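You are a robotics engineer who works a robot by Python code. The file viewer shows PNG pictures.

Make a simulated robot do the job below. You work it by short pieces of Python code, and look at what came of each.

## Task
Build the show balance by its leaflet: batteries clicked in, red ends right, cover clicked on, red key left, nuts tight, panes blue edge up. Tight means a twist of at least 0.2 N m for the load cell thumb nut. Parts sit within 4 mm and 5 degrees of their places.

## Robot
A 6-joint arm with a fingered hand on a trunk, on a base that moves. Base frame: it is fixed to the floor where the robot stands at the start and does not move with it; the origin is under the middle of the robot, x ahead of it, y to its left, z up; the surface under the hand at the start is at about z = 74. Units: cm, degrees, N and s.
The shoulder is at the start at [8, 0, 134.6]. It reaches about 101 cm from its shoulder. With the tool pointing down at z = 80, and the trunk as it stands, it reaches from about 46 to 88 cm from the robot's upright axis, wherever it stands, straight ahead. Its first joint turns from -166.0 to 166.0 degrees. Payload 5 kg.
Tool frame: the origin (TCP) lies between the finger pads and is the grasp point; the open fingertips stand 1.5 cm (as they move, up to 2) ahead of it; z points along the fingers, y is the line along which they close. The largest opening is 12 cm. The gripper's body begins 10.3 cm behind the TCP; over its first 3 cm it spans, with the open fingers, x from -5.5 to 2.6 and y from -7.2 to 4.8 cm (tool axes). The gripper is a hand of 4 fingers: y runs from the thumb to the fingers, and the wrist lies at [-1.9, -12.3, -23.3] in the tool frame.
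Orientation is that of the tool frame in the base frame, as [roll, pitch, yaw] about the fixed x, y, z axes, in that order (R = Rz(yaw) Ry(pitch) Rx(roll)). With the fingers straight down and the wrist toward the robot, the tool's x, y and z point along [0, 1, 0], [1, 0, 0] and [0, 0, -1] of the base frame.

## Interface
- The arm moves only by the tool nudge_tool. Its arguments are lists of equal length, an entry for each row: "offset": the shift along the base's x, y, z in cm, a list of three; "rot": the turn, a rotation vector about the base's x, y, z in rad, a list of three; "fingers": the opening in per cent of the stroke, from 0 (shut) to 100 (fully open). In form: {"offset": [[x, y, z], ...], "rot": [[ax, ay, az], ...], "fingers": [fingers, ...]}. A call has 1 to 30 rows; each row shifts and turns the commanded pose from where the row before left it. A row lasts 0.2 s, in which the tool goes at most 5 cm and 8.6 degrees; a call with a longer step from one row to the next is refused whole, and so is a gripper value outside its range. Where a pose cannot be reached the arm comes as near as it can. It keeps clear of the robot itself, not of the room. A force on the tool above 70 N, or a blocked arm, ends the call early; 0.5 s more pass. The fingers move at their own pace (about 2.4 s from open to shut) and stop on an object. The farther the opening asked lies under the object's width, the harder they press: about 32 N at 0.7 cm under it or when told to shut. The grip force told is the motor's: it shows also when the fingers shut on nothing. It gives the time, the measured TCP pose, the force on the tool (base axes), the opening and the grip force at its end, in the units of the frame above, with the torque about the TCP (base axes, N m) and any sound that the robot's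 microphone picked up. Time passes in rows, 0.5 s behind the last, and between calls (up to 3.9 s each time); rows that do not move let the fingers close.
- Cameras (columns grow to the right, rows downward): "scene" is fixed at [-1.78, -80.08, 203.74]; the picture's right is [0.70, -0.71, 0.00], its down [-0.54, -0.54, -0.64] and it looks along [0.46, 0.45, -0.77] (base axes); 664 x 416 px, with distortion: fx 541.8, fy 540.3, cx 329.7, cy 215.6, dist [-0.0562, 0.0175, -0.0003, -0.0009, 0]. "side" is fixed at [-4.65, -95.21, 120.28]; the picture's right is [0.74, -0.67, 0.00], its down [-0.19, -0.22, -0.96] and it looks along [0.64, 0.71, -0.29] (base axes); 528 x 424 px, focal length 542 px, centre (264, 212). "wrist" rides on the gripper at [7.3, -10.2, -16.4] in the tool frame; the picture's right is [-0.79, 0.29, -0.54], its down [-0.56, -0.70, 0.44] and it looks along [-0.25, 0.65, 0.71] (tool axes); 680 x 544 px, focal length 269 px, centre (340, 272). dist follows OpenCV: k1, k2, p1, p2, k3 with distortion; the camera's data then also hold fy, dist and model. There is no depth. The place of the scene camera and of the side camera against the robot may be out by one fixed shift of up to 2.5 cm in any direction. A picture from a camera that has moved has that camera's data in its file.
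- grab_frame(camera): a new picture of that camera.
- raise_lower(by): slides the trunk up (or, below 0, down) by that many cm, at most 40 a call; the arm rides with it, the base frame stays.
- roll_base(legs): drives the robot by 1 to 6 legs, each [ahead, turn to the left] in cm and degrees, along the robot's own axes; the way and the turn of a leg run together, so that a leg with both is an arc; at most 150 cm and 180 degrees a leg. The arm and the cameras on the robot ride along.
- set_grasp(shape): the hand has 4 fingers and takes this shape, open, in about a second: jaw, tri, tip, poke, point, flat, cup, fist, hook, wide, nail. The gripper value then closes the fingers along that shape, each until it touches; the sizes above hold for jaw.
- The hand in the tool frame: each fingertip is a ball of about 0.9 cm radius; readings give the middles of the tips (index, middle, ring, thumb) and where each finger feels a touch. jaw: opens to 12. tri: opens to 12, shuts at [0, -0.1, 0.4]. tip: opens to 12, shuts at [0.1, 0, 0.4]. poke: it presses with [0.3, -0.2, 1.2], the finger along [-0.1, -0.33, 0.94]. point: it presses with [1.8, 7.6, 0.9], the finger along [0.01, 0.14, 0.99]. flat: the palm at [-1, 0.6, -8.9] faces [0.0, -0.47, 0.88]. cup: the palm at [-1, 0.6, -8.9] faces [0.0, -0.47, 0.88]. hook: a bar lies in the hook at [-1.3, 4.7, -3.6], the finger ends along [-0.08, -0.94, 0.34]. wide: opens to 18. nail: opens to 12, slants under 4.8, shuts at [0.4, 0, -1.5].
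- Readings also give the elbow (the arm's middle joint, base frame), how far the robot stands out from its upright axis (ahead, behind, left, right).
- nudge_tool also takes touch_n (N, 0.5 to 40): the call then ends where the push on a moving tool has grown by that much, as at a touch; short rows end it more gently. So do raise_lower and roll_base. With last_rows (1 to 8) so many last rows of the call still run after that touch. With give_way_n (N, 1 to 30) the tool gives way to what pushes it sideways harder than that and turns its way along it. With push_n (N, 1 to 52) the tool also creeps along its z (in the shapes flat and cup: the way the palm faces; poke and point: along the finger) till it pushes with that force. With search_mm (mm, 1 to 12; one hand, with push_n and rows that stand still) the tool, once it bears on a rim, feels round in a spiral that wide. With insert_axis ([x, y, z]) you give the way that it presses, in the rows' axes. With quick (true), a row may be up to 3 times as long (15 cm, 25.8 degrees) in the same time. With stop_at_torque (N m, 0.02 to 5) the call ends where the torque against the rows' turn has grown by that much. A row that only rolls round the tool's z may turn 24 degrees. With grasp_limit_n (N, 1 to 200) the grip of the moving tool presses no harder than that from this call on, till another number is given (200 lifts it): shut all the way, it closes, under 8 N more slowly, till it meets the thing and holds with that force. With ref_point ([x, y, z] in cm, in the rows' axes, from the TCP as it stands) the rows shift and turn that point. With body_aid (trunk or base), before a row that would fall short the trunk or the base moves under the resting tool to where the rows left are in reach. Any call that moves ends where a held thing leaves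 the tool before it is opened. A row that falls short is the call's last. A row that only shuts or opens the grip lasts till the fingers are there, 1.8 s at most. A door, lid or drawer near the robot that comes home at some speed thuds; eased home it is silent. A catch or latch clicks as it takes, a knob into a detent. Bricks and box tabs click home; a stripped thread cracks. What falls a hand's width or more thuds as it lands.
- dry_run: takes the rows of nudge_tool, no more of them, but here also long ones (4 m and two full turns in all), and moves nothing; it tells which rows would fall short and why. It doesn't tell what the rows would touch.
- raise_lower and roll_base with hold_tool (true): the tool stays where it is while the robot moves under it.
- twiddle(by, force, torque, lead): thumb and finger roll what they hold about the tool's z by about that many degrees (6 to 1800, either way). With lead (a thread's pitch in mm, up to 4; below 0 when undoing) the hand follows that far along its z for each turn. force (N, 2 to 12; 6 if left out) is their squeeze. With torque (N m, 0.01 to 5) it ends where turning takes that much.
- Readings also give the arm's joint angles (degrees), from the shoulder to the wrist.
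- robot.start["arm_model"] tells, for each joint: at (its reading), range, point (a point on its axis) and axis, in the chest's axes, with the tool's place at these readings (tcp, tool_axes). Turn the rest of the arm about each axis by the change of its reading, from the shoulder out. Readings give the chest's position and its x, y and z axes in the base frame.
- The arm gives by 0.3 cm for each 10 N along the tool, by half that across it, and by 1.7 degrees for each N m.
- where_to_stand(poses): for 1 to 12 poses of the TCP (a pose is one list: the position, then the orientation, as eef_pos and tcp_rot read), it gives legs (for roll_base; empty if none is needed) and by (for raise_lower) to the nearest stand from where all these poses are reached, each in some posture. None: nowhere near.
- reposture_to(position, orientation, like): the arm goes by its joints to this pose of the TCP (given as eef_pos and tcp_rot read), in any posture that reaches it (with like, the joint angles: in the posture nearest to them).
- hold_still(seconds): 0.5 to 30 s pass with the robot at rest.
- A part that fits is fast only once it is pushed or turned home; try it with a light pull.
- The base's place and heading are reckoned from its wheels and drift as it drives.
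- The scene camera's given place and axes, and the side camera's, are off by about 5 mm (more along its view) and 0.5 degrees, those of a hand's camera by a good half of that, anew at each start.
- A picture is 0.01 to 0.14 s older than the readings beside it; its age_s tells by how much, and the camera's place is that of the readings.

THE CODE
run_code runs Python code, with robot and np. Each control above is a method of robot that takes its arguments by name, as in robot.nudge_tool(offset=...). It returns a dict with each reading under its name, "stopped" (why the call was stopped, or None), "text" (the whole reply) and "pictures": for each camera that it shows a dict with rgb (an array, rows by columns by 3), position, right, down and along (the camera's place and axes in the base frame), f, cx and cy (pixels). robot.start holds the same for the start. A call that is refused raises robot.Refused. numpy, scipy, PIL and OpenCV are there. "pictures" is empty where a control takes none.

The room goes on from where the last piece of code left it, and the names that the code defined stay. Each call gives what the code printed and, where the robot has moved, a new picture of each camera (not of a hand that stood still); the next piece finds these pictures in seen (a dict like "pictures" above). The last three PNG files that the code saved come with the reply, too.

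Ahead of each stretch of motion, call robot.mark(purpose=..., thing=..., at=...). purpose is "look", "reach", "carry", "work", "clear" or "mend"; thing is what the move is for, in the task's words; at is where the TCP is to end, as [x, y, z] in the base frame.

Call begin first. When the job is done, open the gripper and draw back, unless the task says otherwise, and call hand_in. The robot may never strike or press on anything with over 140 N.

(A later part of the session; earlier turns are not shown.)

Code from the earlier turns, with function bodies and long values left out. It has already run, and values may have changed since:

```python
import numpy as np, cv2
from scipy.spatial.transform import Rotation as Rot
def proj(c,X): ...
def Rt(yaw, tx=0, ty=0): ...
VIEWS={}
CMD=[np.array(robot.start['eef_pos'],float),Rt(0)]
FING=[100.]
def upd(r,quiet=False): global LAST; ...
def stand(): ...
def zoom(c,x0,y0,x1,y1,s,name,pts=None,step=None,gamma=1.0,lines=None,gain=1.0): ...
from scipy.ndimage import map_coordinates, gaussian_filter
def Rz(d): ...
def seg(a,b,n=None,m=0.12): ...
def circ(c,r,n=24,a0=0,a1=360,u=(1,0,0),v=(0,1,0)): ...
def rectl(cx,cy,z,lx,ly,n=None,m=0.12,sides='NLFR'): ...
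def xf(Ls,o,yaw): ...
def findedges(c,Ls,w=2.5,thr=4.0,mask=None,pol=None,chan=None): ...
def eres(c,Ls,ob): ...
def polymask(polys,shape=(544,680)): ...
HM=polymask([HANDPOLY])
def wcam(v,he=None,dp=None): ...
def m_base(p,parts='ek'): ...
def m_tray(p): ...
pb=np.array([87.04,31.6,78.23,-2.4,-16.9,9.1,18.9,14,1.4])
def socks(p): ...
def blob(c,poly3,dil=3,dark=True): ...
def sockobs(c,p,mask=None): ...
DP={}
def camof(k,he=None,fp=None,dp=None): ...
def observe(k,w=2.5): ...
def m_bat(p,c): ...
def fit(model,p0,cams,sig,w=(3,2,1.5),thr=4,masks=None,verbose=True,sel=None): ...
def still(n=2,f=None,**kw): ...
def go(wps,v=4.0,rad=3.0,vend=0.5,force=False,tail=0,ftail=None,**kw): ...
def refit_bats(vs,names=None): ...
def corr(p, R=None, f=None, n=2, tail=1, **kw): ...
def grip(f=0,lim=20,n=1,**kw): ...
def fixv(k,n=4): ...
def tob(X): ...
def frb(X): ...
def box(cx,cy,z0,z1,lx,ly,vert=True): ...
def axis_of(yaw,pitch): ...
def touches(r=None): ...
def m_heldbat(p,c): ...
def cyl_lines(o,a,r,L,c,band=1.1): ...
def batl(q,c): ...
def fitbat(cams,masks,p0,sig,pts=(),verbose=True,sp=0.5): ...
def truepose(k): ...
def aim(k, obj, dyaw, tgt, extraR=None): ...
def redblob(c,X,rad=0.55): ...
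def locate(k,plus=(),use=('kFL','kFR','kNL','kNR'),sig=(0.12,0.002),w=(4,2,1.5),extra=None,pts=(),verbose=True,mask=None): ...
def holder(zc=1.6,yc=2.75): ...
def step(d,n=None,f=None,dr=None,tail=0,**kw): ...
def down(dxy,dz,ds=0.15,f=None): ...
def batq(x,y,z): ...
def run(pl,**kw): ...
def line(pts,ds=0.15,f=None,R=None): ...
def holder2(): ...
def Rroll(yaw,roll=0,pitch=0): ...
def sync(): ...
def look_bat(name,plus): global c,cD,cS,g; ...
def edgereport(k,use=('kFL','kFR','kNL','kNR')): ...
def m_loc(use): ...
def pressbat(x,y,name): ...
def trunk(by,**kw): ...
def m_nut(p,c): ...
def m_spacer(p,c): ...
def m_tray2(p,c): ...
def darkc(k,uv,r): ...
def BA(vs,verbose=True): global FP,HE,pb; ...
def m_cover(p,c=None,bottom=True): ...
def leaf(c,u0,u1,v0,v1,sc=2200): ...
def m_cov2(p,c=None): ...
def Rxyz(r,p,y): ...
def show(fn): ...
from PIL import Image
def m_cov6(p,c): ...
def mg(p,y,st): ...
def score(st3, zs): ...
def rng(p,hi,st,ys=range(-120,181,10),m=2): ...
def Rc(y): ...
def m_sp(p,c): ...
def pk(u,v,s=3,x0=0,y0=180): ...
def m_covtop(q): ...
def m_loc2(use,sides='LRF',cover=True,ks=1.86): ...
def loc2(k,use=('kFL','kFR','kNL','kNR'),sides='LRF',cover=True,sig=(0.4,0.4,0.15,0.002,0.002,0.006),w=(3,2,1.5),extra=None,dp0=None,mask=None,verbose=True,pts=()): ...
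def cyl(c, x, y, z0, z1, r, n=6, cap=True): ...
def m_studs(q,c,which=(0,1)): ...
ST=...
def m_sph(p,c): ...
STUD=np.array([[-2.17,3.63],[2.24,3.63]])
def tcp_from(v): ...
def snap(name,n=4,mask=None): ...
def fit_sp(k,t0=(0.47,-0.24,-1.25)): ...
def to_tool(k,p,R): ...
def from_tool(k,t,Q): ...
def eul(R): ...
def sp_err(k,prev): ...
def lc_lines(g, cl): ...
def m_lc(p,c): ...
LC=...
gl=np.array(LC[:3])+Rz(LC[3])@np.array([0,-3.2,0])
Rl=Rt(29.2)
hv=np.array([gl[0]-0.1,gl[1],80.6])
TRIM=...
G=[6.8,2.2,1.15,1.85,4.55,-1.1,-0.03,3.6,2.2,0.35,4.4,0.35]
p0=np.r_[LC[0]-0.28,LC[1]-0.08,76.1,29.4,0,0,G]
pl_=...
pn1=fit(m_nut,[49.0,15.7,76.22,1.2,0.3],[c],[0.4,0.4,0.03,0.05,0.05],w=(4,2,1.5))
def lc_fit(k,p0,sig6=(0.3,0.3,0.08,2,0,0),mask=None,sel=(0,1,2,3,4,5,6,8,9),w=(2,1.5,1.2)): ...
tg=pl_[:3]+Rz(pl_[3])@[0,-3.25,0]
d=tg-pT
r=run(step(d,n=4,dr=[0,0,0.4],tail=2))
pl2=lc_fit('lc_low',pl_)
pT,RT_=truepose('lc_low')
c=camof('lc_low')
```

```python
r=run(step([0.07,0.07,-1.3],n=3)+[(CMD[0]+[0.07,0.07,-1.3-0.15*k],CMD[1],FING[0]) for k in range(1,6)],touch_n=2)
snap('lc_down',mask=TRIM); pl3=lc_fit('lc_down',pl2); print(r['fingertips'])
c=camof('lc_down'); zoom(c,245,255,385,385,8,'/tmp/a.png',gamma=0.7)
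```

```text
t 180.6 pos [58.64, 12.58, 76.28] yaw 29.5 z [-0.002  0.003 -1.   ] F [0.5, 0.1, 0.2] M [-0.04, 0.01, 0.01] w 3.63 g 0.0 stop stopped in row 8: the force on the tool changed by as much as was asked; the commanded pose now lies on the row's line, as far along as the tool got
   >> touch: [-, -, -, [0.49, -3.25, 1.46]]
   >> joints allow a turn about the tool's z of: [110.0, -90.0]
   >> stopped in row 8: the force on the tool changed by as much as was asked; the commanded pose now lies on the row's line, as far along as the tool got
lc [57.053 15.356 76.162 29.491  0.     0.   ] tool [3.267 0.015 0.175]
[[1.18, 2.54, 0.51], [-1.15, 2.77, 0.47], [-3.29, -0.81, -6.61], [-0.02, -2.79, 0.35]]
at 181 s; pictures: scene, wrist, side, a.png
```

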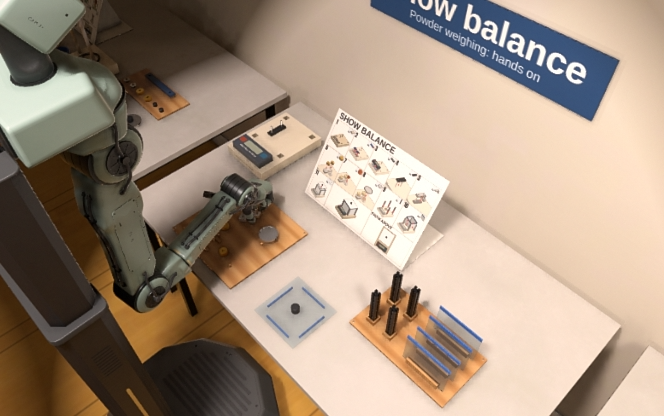

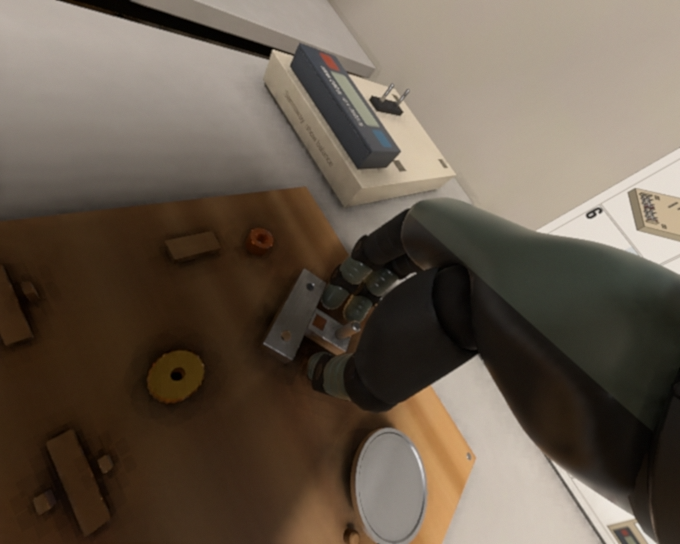

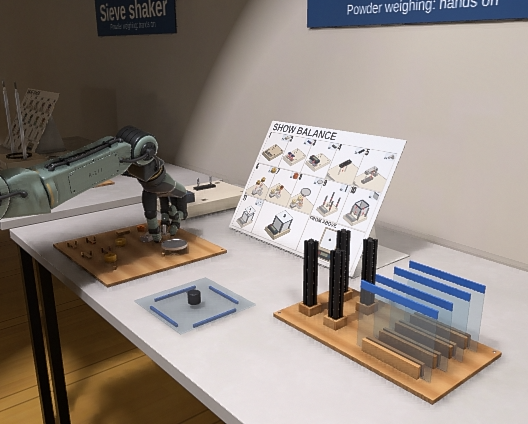

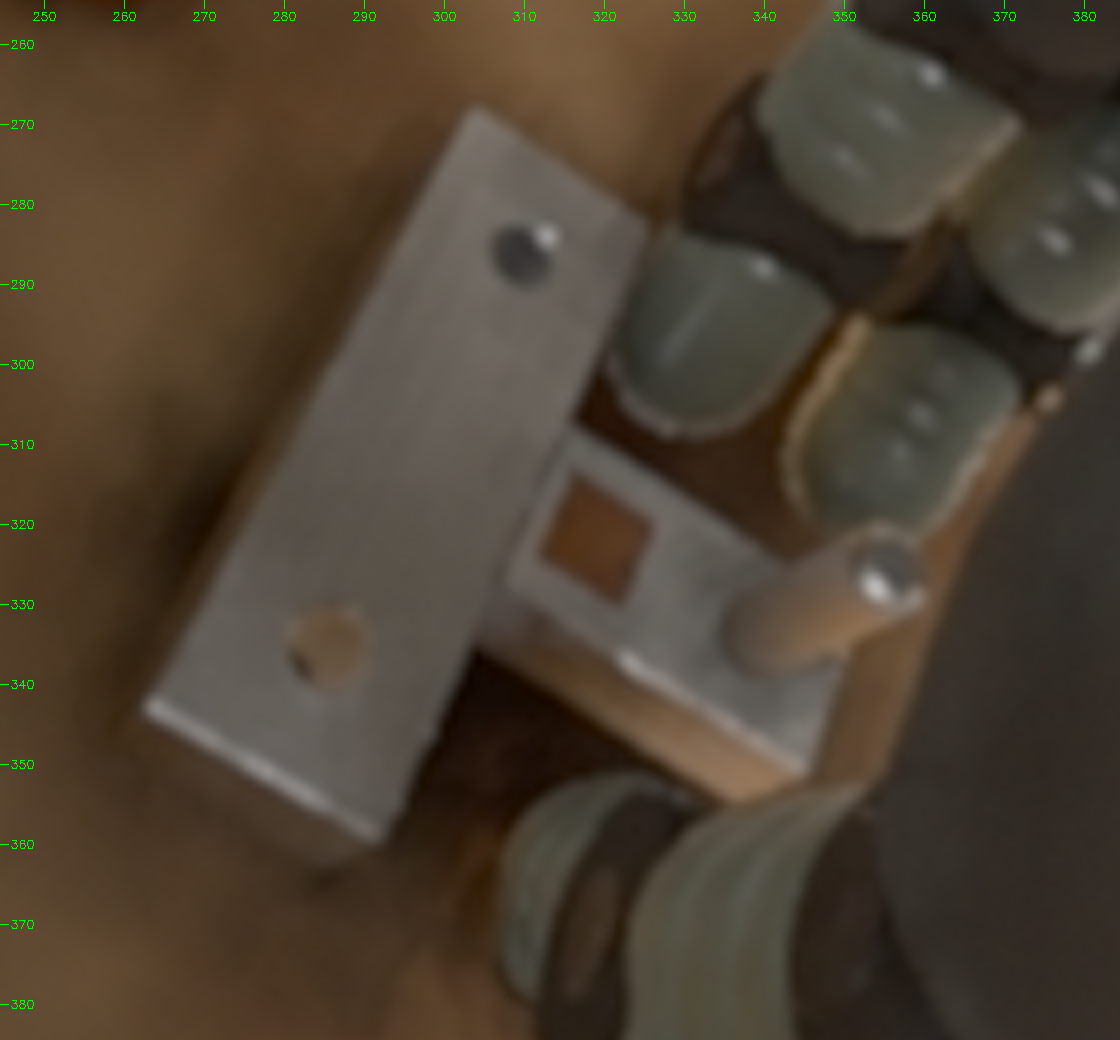

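```python
r=grip(0,14,2)
snap('lc_grip',mask=TRIM); pl3=lc_fit('lc_grip',pl3)
c=camof('lc_grip'); zoom(c,245,255,385,385,8,'/tmp/a.png',gamma=0.7)
```

```text
t 182.5 pos [58.6, 12.55, 76.29] yaw 29.5 z [-0.002  0.003 -1.   ] F [-0.2, -1.6, 1.8] M [0.02, 0.05, -0.04] w 1.4 g 14.2 stop None
   >> mean force: [-0.38, -0.37, 2.13]
   >> touch: [[1.2, 0.88, 0.45], [-1.19, 0.8, 0.39], -, [0.11, -1.14, 0.51]]
   >> joints allow a turn about the tool's z of: [110.0, -90.0]
[[1.15, 1.46, 0.45], [-1.2, 1.47, 0.33], [-3.26, -0.75, -7.44], [-0.01, -1.71, 0.34]]
lc [56.968 15.33  76.176 27.946  0.     0.   ] tool [ 3.282 -0.029  0.174]
at 182 s; pictures: scene, wrist, side, a.png
```

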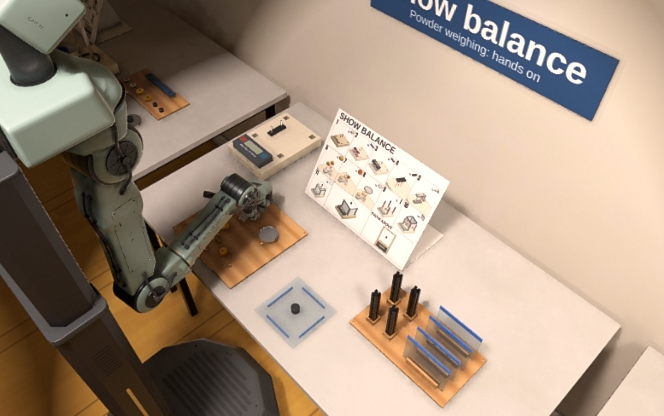

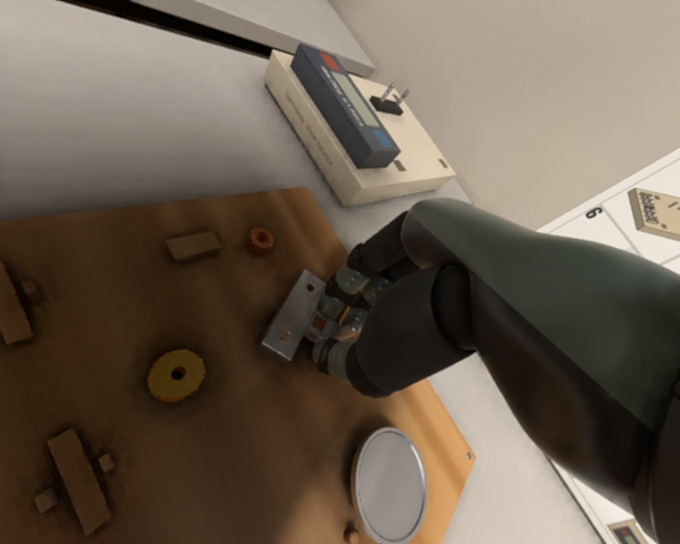

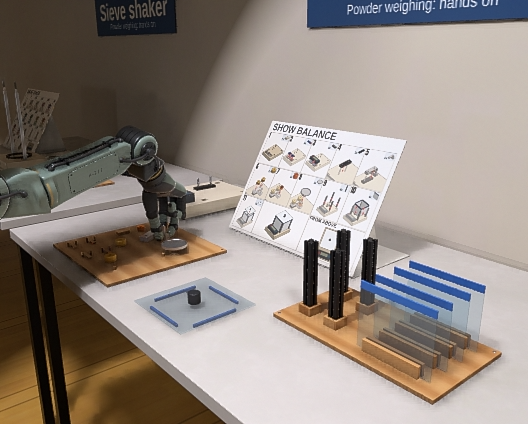

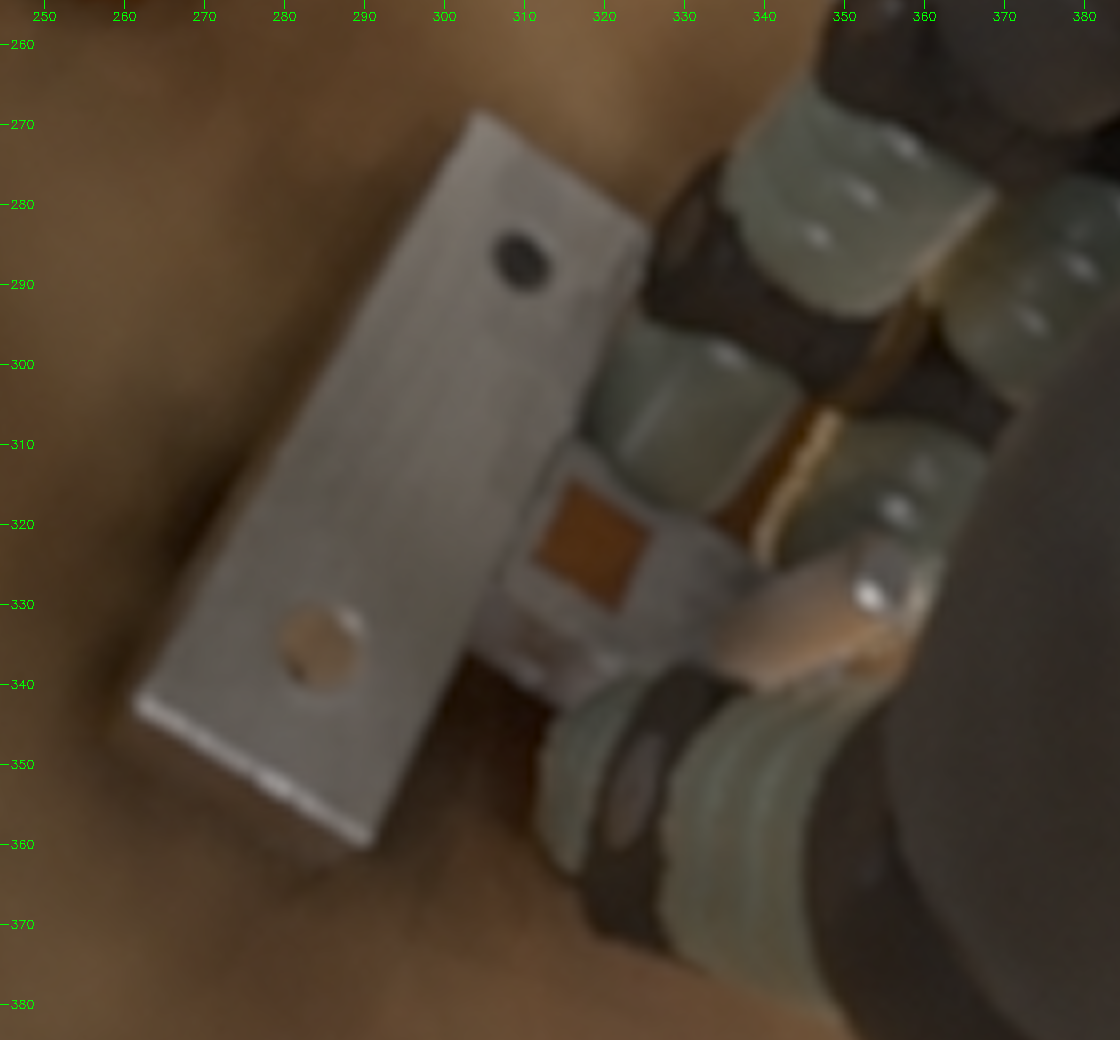

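```python
robot.mark(purpose='carry',thing='load cell',at=[87.3,31.8,80.2])
p=CMD[0].copy()
r=run([(p+[0,0,h],CMD[1],0) for h in(0.3,0.8,1.6,2.6,3.4)])
TRIC=polymask([[(680,255),(560,232),(490,205),(440,194),(410,203),(360,233),(343,262),(323,283),(322,295),(315,307),(322,318),(340,322),(338,334),(318,336),(308,348),(311,366),(320,378),(345,388),(375,402),(400,395),(482,365),(540,450),(640,544),(680,544)]])
snap('lc_lift',mask=TRIC); t0,Q0=to_tool('lc_grip',pl3[:3],Rxyz(0,0,pl3[3])); p_,R_=from_tool('lc_lift',t0,Q0); e_=eul(R_)
pl4=lc_fit('lc_lift',np.r_[p_,e_[2],e_[0],e_[1]],sig6=(0.2,0.2,0.2,2,3,3)); print(p_,e_,r['fingertips'])
c=camof('lc_lift'); zoom(c,245,255,385,385,8,'/tmp/a.png',gamma=0.7,lines=m_lc(pl4,c))
cD=fixv('D'); u=proj(cD,np.array([pl4[:3]]))[0]; zoom(cD,u[0]-20,u[1]-20,u[0]+30,u[1]+20,20,'/tmp/b.png',gamma=0.7)
```

```text
t 184.0 pos [58.59, 12.43, 79.64] yaw 29.4 z [-0.002  0.003 -1.   ] F [0.2, -0.2, -0.5] M [0.01, -0.01, 0.04] w 1.41 g 14.1 stop None
   >> touch: [[1.06, 0.84, 0.53], [-1.23, 0.78, 0.44], -, [0.0, -1.0, 0.32]]
   >> joints allow a turn about the tool's z of: [100.0, -80.0]
   cmd [58.49 12.54 79.68] err [ 0.1  -0.11 -0.04]
lc [56.921 15.339 79.48  27.244 -1.253  0.867] tool [3.278 0.047 0.296]
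[56.85284704 15.3043633  79.60135834] [-0.08067095 -0.05807773 27.98389552] [[1.11, 1.5, 0.48], [-1.2, 1.47, 0.33], [-3.34, -0.49, -7.75], [-0.01, -1.71, 0.34]]
at 184 s; pictures: scene, wrist, side, a.png, b.png
```

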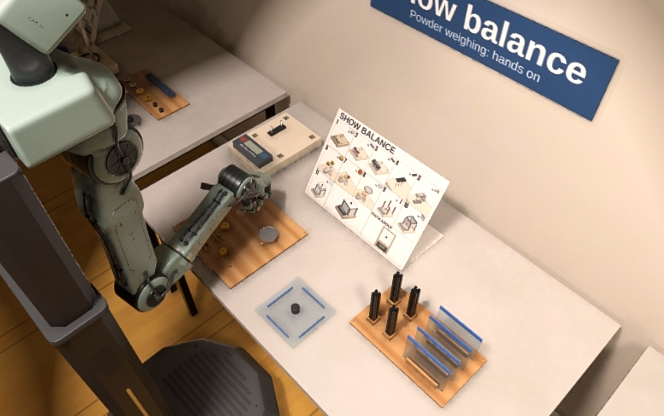

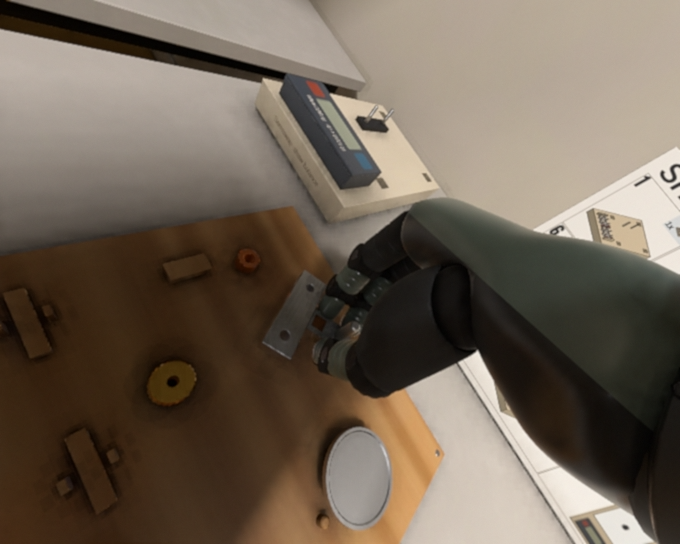

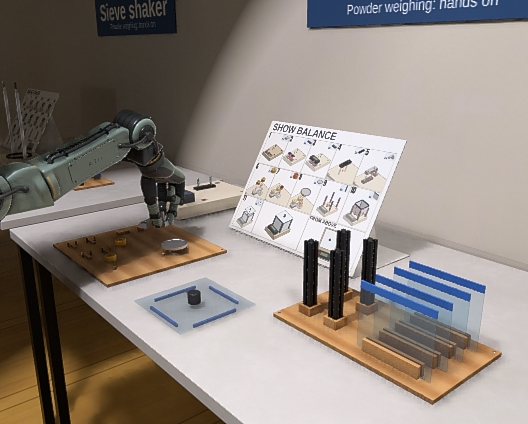

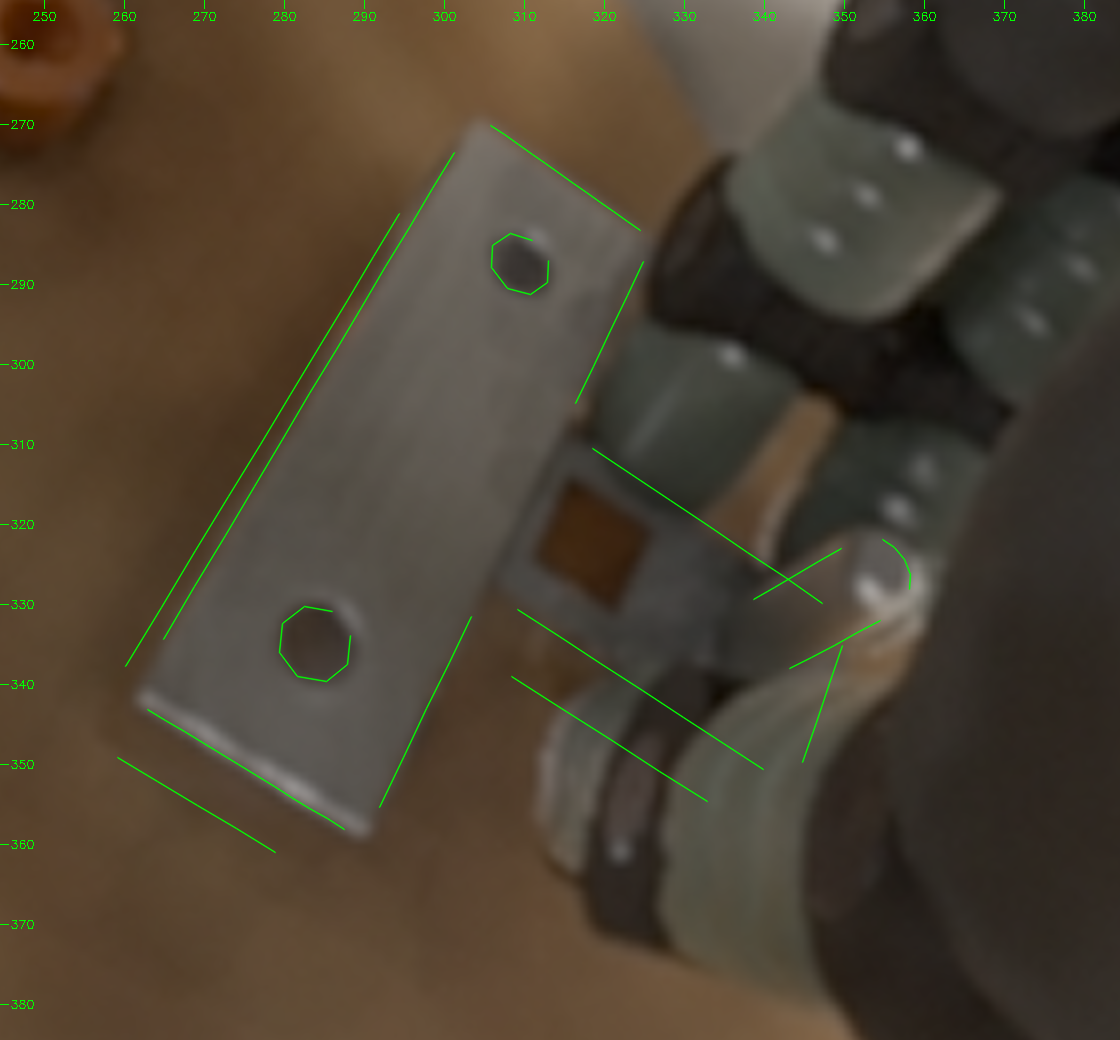

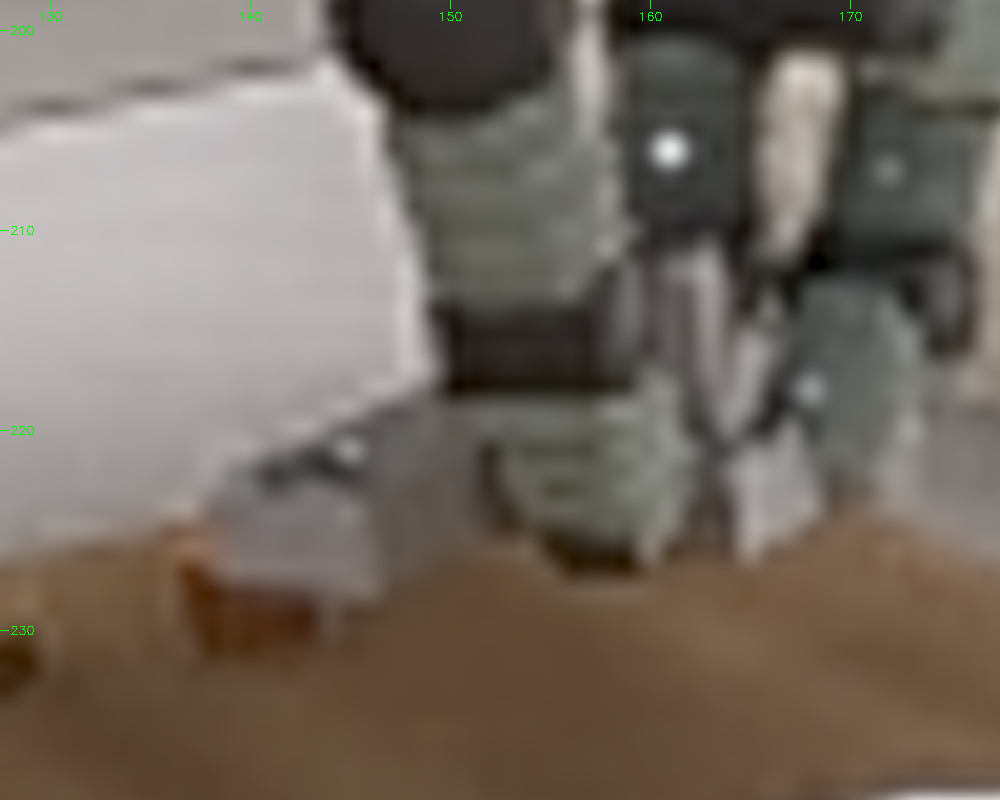

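```python
tL,QL=to_tool('lc_lift',pl4[:3],Rxyz(pl4[4],pl4[5],pl4[3]))
Rg=Rxyz(0,0,pb[3])@QL.T; print(eul(Rg@Rt(0).T))
Rg=Rot.from_matrix(Rg); Rg=Rt(float(eul(Rg.as_matrix()@Rt(0).T)[2]))
tp=frb([0.035,3.63,6.0])-Rg@tL-[0.22,0.05,0]; print(tp)
r=go([(np.array([60.5,14,84.5]),Rt(26),0),(np.array([78,26,86.5]),Rt(6),0),(tp+[0,0,1.2],Rg,0),(tp,Rg,0)],v=3.5,rad=3,tail=2)
snap('lc_over',mask=TRIC); c=camof('lc_over'); cD=fixv('D'); cS=fixv('S')
zoom(c,100,180,440,500,3.5,'/tmp/a.png',gamma=0.7,lines=m_loc2(('kNL','kFL')))
```

```text
[ 1.36901562 -0.95476898 -0.70580572]
[87.40029364 31.71290931 84.29084088]
rows 16 min margin 5.9 at 0; every row is in reach
t 187.2 pos [87.35, 31.8, 84.15] yaw -0.8 z [-0.007  0.004 -1.   ] F [-0.3, 0.0, -1.5] M [-0.01, 0.01, 0.0] w 1.3 g 14.6 stop None
   >> mean force: [0.04, 0.13, -0.39]
   >> touch: [[1.06, 0.84, 0.48], [-1.14, 0.83, 0.34], -, [0.04, -0.94, 0.29]]
   >> joints allow a turn about the tool's z of: [40.0, -70.0]
   cmd [87.4  31.71 84.29] err [-0.05  0.09 -0.14]
at 187 s; pictures: scene, wrist, side, a.png
```

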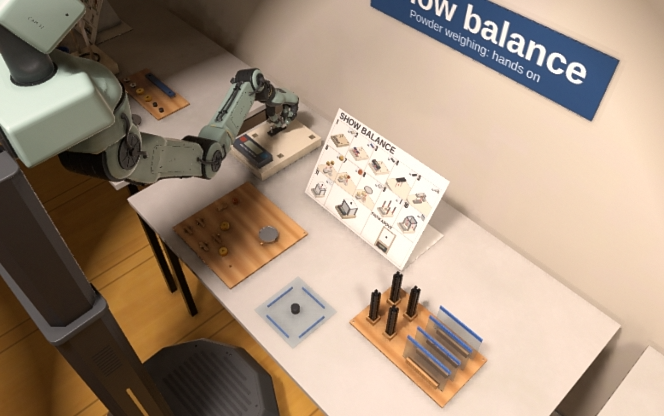

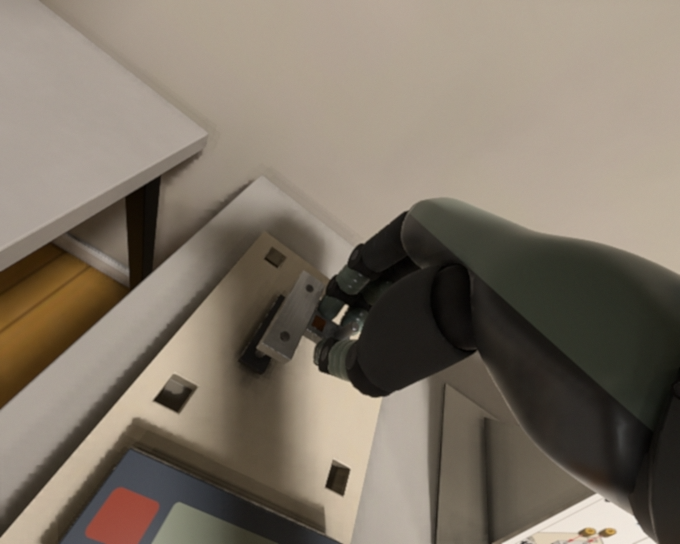

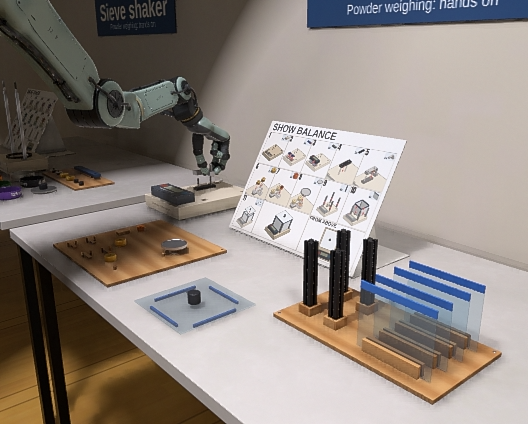

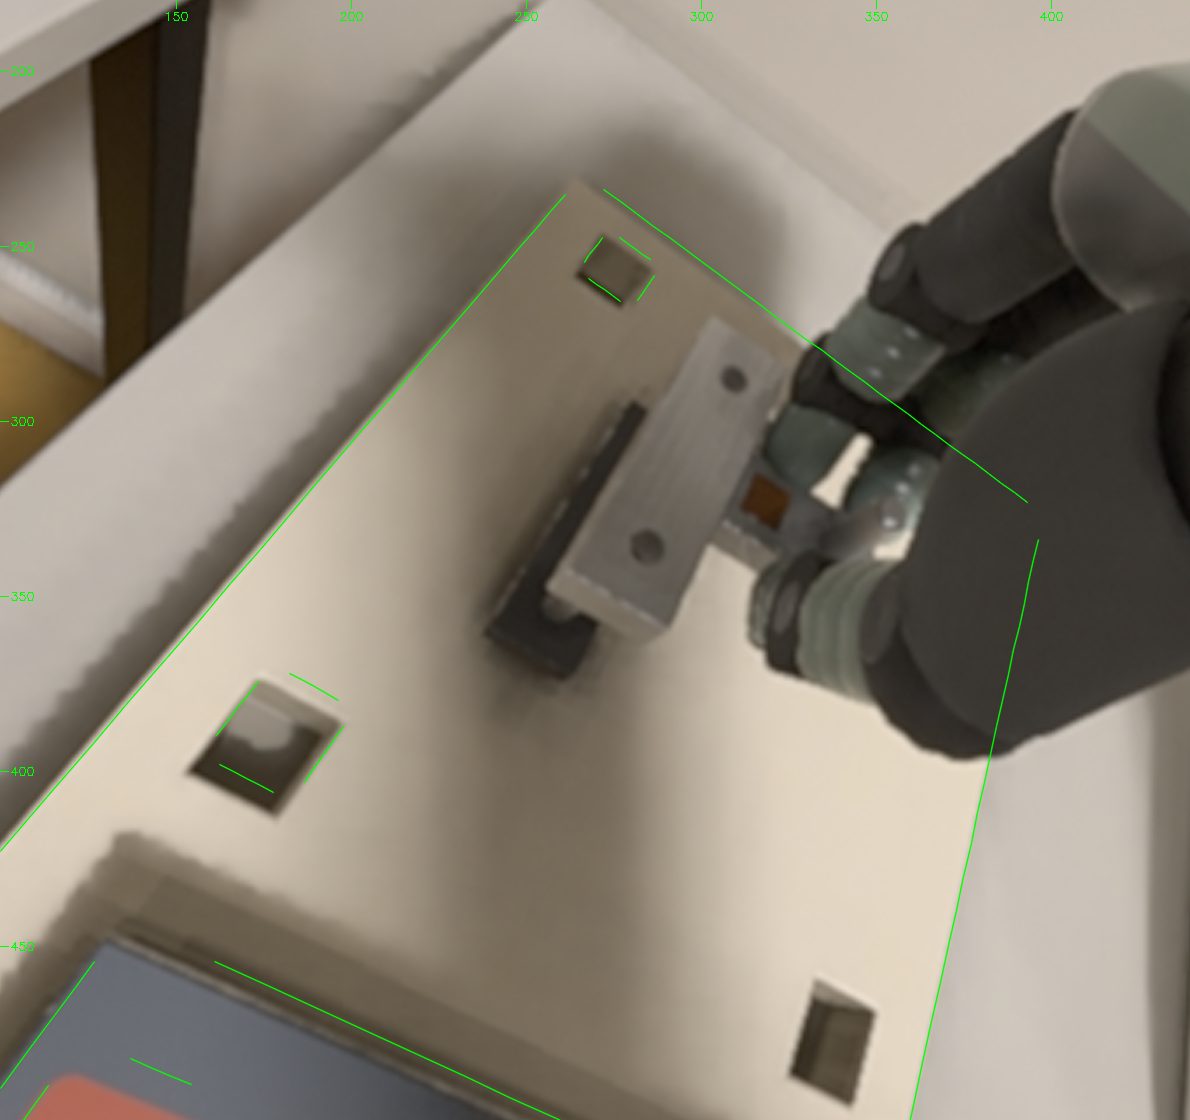

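```python
def coarse(k,Ls,dp0,rng=0.7,mask=None):
    v=VIEWS[k]; img=v['f32'].mean(2); g=cv2.GaussianBlur(img,(0,0),1.0); gx=cv2.Sobel(g,cv2.CV_32F,1,0)/8; gy=cv2.Sobel(g,cv2.CV_32F,0,1)/8
    mk=v.get('mask',HM) if mask is None else mask
    P=np.vstack(Ls); Tn=np.vstack([np.gradient(L,axis=0) for L in Ls]); best=(-1,None)
    c=wcam(v,None,np.array(dp0,float))
    for dx in np.arange(-rng,rng+0.01,0.07):
        for dy in np.arange(-rng,rng+0.01,0.07):
            Q=P-[dx,dy,0]; u=proj(c,Q); t=proj(c,Q+0.01*Tn)-u; t/=np.linalg.norm(t,axis=1)[:,None]+1e-12
            ok=(u[:,0]>3)&(u[:,0]<676)&(u[:,1]>3)&(u[:,1]<540)&((Q-c['position'])@c['along']>1); u=u[ok];t=t[ok]
            ok=mk[u[:,1].astype(int),u[:,0].astype(int)]==0; u=u[ok];t=t[ok]
            a=np.abs(-t[:,1]*map_coordinates(gx,[u[:,1],u[:,0]],order=1)+t[:,0]*map_coordinates(gy,[u[:,1],u[:,0]],order=1))
            s=np.minimum(a,8).sum()
            if s>best[0]: best=(s,(dx,dy))
    dp=np.array(dp0,float); dp[:2]+=best[1]; return dp
def loc3(k,prev=None,use=('kFL','kFR','kNL','kNR'),sides='LRF',cover=True,extra=None,rng=0.6,verbose=True):
    dp0=np.zeros(6) if prev is None else (DP[prev] if isinstance(prev,str) else np.array(prev,float)).copy()
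    dp0=coarse(k,m_loc2(use,sides,cover)+(extra or []),dp0,rng)
    return loc2(k,use,sides,cover,sig=(0.2,0.2,0.15,0.002,0.002,0.004),w=(2.5,1.5,1.2),extra=extra,dp0=dp0,verbose=verbose)
c=loc3('lc_over',[0.25,0,0,0,0,0],use=('kFL','kNL','kNR'))
def lc_err(k,tL,QL,sig6=(0.1,0.1,0.1,1.5,2,2),sel=(0,1,2,3,4,8,9,13)):
    p_,R_=from_tool(k,tL,QL); e_=eul(R_); p0=np.r_[p_,e_[2],e_[0],e_[1]]
    p=lc_fit(k,p0,sig6=sig6,sel=sel,w=(1.5,1.2,1.0))
    for q in(p0,p):
        R=Rxyz(q[4],q[5],q[3]); H=np.array([tob(q[:3]+R@[s*2.2,0,-1.2]) for s in(-1,1)]); print(H.round(3).tolist(),(STUD-H[:,:2]).round(3).tolist())
    return p,H
pl5,H=lc_err('lc_over',tL,QL)
zoom(c,230,255,385,385,8,'/tmp/a.png',gamma=0.7,lines=m_lc(pl5,c)+m_studs(ST,c))
u=proj(cD,np.array([pl5[:3]]))[0]; a=zoom(cD,u[0]-22,u[1]-15,u[0]+28,u[1]+25,13,None,gamma=0.7,lines=m_lc(pl5,cD)+m_studs(ST,cD)); b=zoom(cD,u[0]-22,u[1]-15,u[0]+28,u[1]+25,13,None,gamma=0.7)
Image.fromarray(np.hstack([a,b])).save('/tmp/b.png')
```

```text
loc lc_over [ 0.319 -0.055 -0.088] [-0.24 -0.06 -0.11] sd [0.009 0.012 0.015] n 150 med 0.17
lc [87.67  35.123 84.035 -3.527 -3.288  3.824] tool [ 3.309 -0.023  0.157]
[[-2.16, 3.657, 4.746], [2.239, 3.646, 4.659]] [[-0.01, -0.027], [0.001, -0.016]]
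[[-2.283, 3.667, 4.992], [2.107, 3.618, 4.698]] [[0.113, -0.037], [0.133, 0.012]]
at 187 s; pictures: a.png, b.png
```

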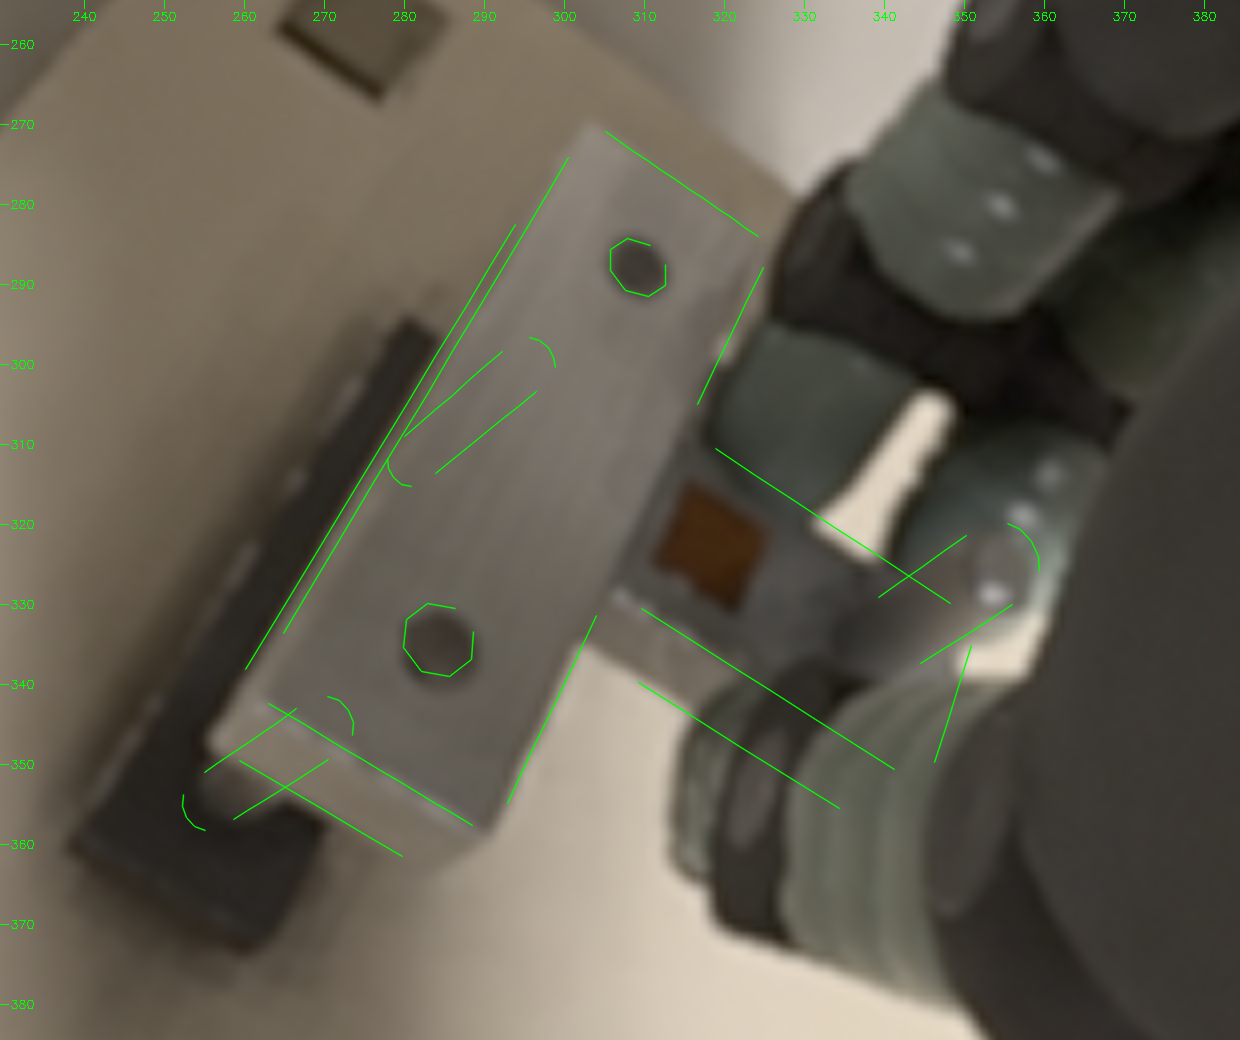

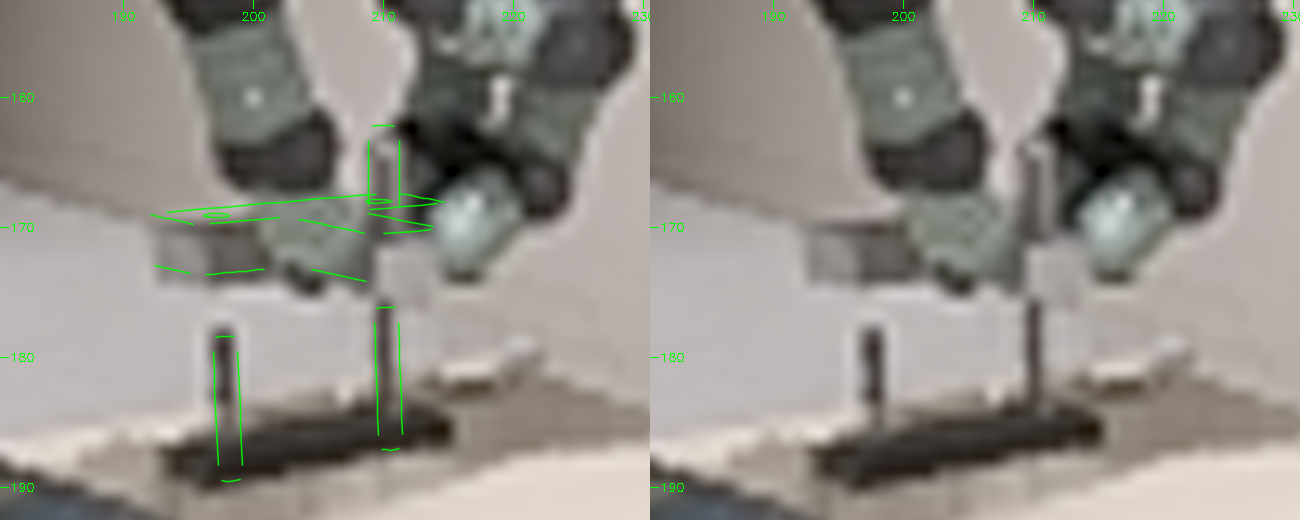

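```python
def lc_pts(g):
    H,ah1,ah0,pz=g
    return dict(hF=[2.2,0,0],hN=[-2.2,0,0],NL=[-3.4,1.1,0],NR=[-3.4,-1.1,0],FL=[3.4,1.1,0],FR=[3.4,-1.1,0],NLb=[-3.4,1.1,-H],NRb=[-3.4,-1.1,-H])
cD=fixv('D',10)
zoom(c,250,262,370,372,11,'/tmp/a.png',gamma=0.8,gain=1.5)
zoom(cD,186,156,222,192,30,'/tmp/b.png',gamma=1.0)
zoom(camof('lc_grip'),250,262,370,372,11,'/tmp/c.png',gamma=0.8,gain=2)
```

```text
at 187 s; pictures: a.png, b.png, c.png
```

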